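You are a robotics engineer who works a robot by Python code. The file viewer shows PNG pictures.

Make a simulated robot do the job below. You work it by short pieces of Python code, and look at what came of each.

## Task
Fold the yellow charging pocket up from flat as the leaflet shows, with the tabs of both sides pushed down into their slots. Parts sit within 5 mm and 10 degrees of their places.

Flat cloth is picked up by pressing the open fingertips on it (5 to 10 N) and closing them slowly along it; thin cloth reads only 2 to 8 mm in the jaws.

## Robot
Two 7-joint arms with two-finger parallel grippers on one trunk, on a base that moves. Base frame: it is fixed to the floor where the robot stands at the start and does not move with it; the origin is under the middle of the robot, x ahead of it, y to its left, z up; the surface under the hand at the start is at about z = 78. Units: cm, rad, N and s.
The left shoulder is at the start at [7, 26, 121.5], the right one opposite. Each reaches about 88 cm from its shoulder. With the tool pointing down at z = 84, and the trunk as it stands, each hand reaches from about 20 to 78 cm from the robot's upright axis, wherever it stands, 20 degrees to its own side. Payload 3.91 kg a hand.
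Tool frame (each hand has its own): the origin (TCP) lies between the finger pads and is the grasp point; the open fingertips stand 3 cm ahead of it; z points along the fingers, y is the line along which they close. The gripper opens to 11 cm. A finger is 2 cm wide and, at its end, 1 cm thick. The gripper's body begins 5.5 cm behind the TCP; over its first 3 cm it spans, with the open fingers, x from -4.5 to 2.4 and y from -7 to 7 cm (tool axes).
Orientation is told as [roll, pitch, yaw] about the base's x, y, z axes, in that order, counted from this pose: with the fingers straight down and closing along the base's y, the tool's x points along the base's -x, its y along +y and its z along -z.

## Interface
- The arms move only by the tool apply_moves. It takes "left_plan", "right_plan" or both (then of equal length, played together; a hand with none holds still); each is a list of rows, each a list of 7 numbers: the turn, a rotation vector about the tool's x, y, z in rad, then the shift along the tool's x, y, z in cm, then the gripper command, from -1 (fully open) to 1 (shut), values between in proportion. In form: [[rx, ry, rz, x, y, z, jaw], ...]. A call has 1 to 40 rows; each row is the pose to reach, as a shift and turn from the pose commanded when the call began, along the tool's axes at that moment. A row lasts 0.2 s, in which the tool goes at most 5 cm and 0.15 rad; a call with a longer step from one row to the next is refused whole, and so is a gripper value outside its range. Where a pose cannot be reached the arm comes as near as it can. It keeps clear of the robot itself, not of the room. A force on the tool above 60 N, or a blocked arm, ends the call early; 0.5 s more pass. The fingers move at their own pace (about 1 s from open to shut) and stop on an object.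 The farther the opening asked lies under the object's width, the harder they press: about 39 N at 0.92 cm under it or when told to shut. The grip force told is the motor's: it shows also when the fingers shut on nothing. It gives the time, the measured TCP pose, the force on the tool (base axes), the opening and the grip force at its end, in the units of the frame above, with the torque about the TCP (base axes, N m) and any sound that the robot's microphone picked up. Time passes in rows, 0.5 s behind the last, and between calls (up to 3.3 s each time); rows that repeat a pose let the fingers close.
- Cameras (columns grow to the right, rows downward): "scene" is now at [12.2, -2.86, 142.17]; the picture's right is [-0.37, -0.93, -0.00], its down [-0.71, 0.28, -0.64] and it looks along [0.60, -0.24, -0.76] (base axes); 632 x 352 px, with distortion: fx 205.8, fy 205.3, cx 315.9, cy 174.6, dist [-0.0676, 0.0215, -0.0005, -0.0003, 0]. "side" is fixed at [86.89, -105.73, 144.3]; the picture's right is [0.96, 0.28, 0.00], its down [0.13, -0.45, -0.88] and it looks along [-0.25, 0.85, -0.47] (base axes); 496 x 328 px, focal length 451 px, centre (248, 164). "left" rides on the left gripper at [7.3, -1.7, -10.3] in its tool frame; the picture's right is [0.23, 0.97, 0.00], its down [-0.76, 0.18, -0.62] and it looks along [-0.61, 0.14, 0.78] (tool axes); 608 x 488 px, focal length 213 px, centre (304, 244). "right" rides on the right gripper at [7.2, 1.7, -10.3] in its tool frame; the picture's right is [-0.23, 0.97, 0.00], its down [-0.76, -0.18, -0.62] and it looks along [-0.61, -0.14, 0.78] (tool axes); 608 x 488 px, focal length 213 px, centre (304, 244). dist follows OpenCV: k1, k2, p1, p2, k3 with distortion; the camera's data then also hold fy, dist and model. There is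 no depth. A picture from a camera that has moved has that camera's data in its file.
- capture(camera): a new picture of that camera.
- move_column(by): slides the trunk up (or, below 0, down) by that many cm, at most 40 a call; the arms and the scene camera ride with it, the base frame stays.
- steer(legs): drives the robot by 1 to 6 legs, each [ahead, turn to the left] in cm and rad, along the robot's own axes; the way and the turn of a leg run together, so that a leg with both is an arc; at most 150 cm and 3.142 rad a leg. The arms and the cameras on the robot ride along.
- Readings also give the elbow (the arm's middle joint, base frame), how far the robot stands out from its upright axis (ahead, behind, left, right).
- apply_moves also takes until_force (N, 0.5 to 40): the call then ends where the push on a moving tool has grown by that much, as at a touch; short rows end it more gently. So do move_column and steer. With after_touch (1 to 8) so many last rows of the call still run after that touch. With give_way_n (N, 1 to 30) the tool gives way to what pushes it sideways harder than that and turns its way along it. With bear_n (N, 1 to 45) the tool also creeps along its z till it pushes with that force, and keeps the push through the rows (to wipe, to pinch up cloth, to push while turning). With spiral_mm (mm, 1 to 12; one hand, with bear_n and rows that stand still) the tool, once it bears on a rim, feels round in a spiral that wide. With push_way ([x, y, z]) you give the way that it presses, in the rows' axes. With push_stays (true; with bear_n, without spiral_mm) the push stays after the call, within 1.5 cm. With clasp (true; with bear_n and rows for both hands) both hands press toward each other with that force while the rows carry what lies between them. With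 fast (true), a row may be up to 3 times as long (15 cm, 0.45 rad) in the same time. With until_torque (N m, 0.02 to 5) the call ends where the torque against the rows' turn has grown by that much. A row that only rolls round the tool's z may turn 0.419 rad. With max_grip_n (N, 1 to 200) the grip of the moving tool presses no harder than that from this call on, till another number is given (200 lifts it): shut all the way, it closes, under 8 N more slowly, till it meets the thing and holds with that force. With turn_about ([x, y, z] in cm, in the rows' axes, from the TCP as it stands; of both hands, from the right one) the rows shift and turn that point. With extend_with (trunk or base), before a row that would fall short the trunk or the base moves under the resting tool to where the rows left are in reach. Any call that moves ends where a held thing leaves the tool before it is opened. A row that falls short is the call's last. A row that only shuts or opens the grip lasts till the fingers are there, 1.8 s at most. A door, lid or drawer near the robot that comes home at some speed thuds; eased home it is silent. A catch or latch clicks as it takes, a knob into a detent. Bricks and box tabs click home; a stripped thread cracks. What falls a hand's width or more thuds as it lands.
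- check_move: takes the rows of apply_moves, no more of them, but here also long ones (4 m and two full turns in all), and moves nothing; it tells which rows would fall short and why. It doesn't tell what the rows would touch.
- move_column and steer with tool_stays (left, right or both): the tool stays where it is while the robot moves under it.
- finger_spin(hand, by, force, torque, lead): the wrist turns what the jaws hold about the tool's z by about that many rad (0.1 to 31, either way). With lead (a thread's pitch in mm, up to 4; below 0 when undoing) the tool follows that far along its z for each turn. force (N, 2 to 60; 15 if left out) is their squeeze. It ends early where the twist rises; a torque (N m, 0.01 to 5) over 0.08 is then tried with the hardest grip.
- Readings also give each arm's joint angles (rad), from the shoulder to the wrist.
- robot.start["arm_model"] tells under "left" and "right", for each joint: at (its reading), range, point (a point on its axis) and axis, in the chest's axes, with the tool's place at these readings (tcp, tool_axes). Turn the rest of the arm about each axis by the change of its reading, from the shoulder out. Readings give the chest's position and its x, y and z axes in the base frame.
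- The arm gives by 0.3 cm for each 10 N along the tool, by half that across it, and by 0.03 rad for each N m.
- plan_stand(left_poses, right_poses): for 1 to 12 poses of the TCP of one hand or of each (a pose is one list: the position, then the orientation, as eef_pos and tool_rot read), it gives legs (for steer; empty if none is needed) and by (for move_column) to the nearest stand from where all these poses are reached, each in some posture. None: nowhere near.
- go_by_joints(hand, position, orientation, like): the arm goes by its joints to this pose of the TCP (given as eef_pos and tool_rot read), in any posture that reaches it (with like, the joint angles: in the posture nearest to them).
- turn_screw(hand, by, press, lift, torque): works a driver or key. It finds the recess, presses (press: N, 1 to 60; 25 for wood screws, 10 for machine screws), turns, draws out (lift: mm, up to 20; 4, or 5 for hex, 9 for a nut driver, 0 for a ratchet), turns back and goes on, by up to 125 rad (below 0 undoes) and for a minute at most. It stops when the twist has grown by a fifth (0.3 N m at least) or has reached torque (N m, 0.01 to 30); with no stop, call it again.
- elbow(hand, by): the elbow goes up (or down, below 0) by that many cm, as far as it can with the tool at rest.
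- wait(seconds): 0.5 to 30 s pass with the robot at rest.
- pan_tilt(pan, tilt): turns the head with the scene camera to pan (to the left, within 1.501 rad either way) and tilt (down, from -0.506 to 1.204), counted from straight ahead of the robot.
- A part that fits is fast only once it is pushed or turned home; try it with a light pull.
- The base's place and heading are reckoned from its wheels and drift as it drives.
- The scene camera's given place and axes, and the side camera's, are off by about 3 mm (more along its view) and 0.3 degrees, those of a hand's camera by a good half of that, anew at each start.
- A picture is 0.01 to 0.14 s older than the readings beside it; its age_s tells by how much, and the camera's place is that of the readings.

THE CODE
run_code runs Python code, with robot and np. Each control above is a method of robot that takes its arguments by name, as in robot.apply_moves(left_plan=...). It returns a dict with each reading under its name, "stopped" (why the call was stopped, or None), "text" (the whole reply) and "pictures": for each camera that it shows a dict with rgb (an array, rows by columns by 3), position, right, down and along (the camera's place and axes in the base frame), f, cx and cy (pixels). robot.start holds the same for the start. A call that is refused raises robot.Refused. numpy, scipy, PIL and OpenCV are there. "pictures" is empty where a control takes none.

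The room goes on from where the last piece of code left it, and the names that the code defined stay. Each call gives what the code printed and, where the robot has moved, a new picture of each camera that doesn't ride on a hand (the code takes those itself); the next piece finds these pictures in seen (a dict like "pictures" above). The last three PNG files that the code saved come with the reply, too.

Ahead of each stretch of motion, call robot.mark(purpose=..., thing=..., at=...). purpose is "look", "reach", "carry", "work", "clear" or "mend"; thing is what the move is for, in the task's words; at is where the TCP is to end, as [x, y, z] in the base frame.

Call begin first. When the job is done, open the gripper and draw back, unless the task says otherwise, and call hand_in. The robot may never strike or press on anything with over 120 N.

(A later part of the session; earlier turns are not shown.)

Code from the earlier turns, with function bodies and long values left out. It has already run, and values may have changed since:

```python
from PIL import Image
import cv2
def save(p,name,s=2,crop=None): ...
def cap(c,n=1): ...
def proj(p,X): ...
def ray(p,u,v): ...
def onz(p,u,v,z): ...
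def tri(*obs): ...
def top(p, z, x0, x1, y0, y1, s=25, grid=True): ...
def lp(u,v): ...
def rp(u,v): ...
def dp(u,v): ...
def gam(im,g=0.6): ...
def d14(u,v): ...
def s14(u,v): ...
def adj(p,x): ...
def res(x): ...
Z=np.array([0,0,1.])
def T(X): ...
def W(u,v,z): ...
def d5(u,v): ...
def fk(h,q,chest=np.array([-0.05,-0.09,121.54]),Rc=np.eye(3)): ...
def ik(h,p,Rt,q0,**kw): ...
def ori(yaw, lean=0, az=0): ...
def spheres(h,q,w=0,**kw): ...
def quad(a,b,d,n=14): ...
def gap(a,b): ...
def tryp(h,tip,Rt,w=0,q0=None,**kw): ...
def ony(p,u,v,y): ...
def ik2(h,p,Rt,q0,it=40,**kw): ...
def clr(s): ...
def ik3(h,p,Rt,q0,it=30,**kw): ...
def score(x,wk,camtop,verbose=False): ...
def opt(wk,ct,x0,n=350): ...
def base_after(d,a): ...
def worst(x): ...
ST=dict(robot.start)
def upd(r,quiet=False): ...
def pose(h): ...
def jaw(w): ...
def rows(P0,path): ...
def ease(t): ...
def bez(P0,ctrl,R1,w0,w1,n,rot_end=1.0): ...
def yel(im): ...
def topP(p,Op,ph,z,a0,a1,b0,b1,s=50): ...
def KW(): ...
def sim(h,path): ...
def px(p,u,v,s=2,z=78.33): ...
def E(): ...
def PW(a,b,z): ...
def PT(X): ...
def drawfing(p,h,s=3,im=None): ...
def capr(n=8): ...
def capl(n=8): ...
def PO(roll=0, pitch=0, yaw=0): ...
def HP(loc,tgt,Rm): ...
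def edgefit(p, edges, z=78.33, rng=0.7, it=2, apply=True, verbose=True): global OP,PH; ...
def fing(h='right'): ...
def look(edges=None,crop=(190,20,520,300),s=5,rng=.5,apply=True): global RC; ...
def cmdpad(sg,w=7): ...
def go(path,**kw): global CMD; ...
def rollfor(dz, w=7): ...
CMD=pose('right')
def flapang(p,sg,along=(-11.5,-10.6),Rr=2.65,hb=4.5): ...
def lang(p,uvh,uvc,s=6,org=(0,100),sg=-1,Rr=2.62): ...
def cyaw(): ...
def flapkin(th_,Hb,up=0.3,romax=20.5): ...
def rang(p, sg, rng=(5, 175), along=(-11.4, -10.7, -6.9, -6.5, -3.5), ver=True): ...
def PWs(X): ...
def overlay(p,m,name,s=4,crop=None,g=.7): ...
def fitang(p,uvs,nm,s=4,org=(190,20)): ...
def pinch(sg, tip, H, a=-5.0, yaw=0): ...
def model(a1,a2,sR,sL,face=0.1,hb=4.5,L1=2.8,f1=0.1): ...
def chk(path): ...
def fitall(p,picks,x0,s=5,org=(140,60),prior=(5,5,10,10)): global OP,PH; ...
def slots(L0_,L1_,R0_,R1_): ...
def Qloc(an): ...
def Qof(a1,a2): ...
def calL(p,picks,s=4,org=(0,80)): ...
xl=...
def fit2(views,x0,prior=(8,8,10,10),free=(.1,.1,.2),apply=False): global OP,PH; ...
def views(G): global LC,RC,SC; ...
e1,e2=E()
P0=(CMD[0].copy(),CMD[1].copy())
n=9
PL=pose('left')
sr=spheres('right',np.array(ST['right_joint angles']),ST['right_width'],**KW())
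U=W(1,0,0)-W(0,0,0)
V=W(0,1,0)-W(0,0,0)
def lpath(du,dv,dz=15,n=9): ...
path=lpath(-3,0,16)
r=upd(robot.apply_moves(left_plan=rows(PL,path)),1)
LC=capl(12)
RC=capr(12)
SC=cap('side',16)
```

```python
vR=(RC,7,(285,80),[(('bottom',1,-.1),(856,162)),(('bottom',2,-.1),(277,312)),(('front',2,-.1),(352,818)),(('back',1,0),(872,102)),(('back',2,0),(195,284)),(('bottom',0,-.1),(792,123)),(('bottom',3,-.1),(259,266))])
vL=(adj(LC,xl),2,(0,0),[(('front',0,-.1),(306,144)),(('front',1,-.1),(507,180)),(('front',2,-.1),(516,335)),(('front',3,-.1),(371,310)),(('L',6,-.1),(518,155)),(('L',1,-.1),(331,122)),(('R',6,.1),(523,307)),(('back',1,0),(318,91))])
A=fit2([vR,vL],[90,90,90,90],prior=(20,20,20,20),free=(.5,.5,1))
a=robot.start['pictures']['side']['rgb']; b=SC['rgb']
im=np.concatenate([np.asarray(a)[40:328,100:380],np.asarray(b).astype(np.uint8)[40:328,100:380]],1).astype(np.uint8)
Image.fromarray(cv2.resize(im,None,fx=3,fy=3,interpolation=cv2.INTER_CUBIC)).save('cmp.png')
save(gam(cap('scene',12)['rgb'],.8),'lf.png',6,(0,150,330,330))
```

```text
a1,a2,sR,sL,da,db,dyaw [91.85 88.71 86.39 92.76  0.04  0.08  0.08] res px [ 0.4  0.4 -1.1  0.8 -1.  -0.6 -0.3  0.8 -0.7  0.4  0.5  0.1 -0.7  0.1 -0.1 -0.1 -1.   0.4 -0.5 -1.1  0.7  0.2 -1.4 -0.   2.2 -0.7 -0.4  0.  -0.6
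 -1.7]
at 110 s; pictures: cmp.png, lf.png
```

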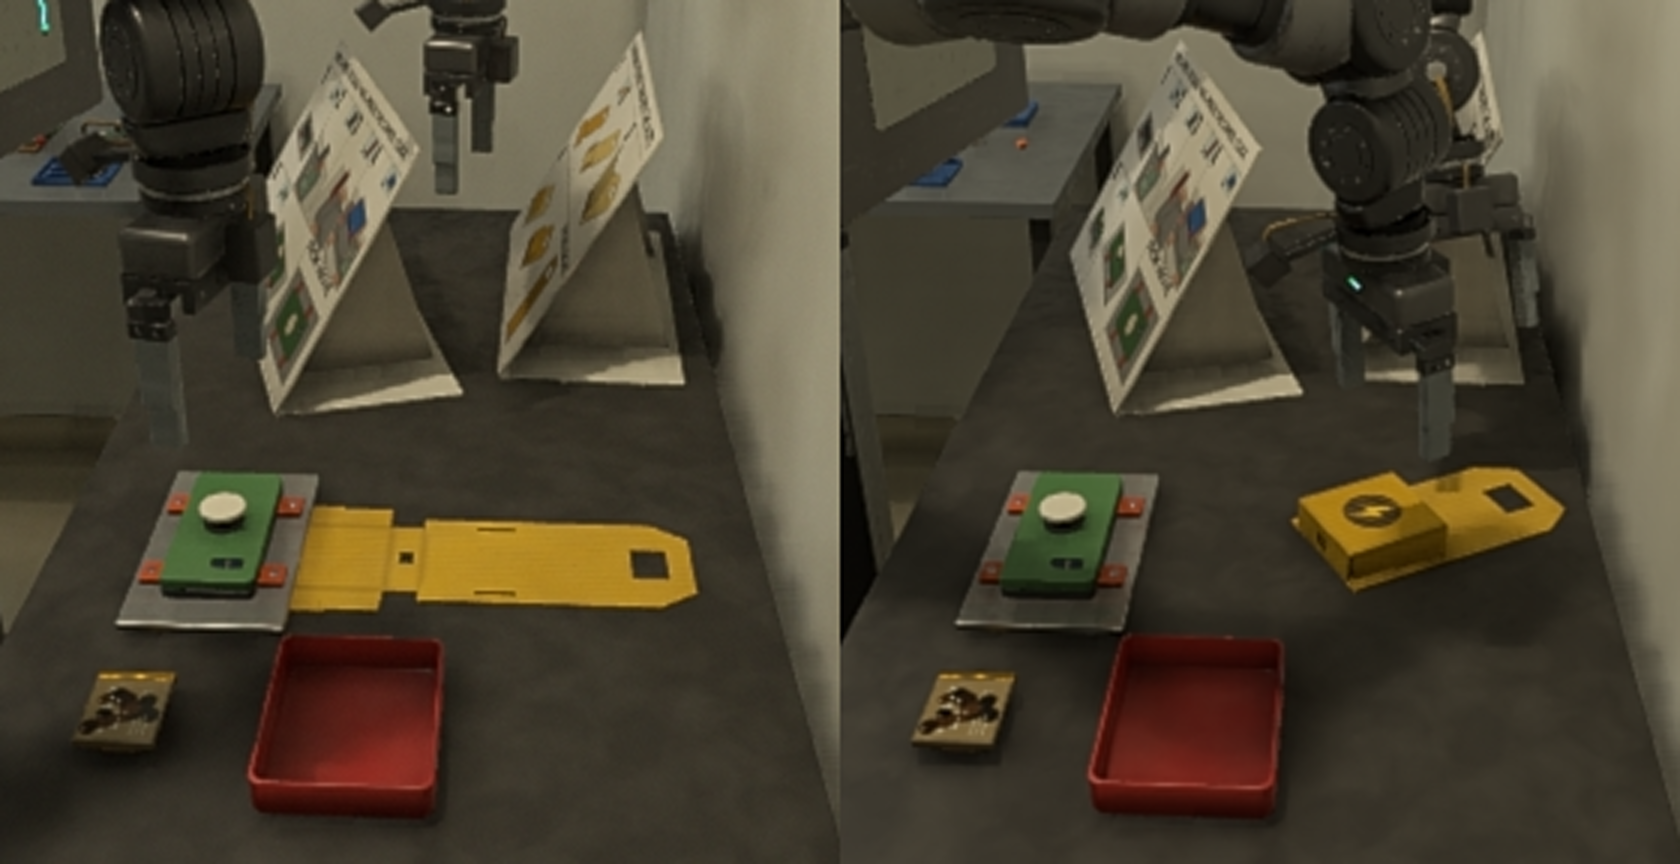

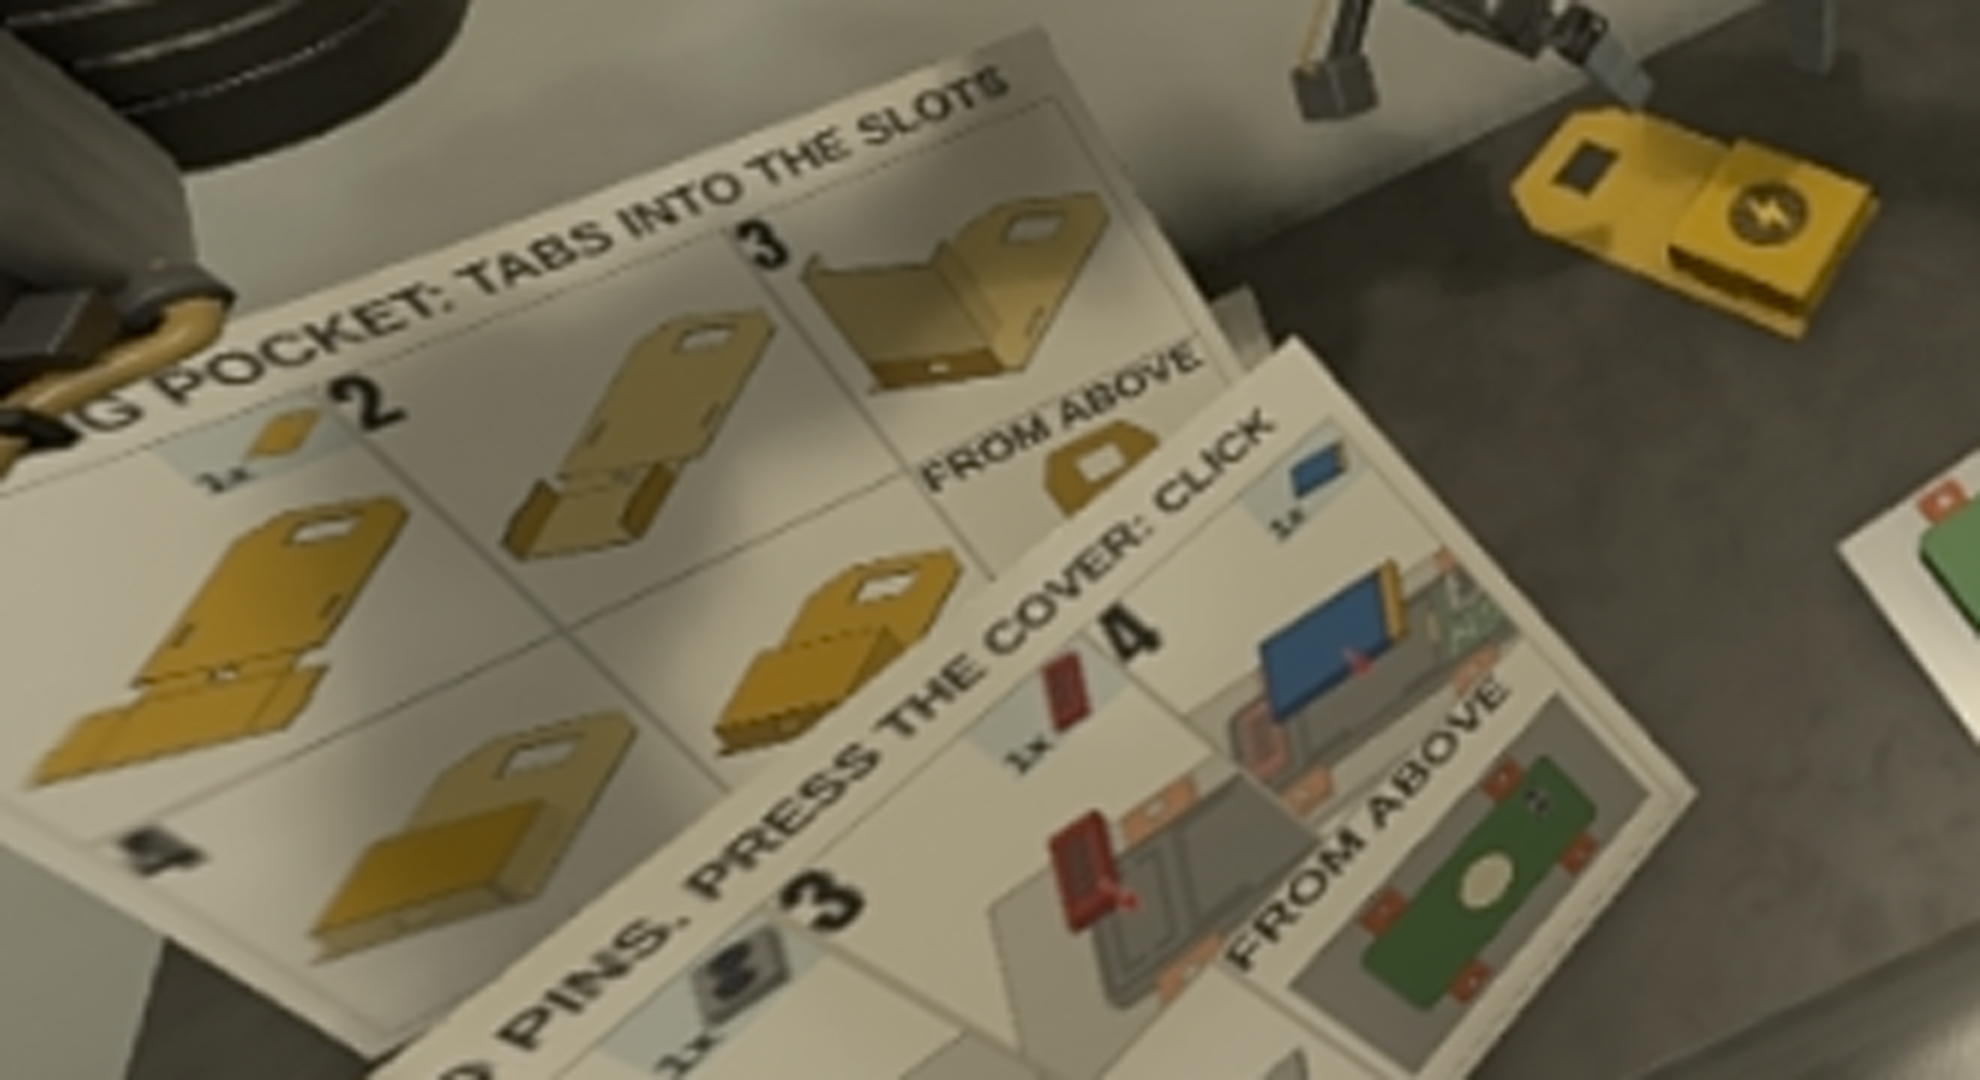

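Request:
hand_in()

```text
Handed in.
```

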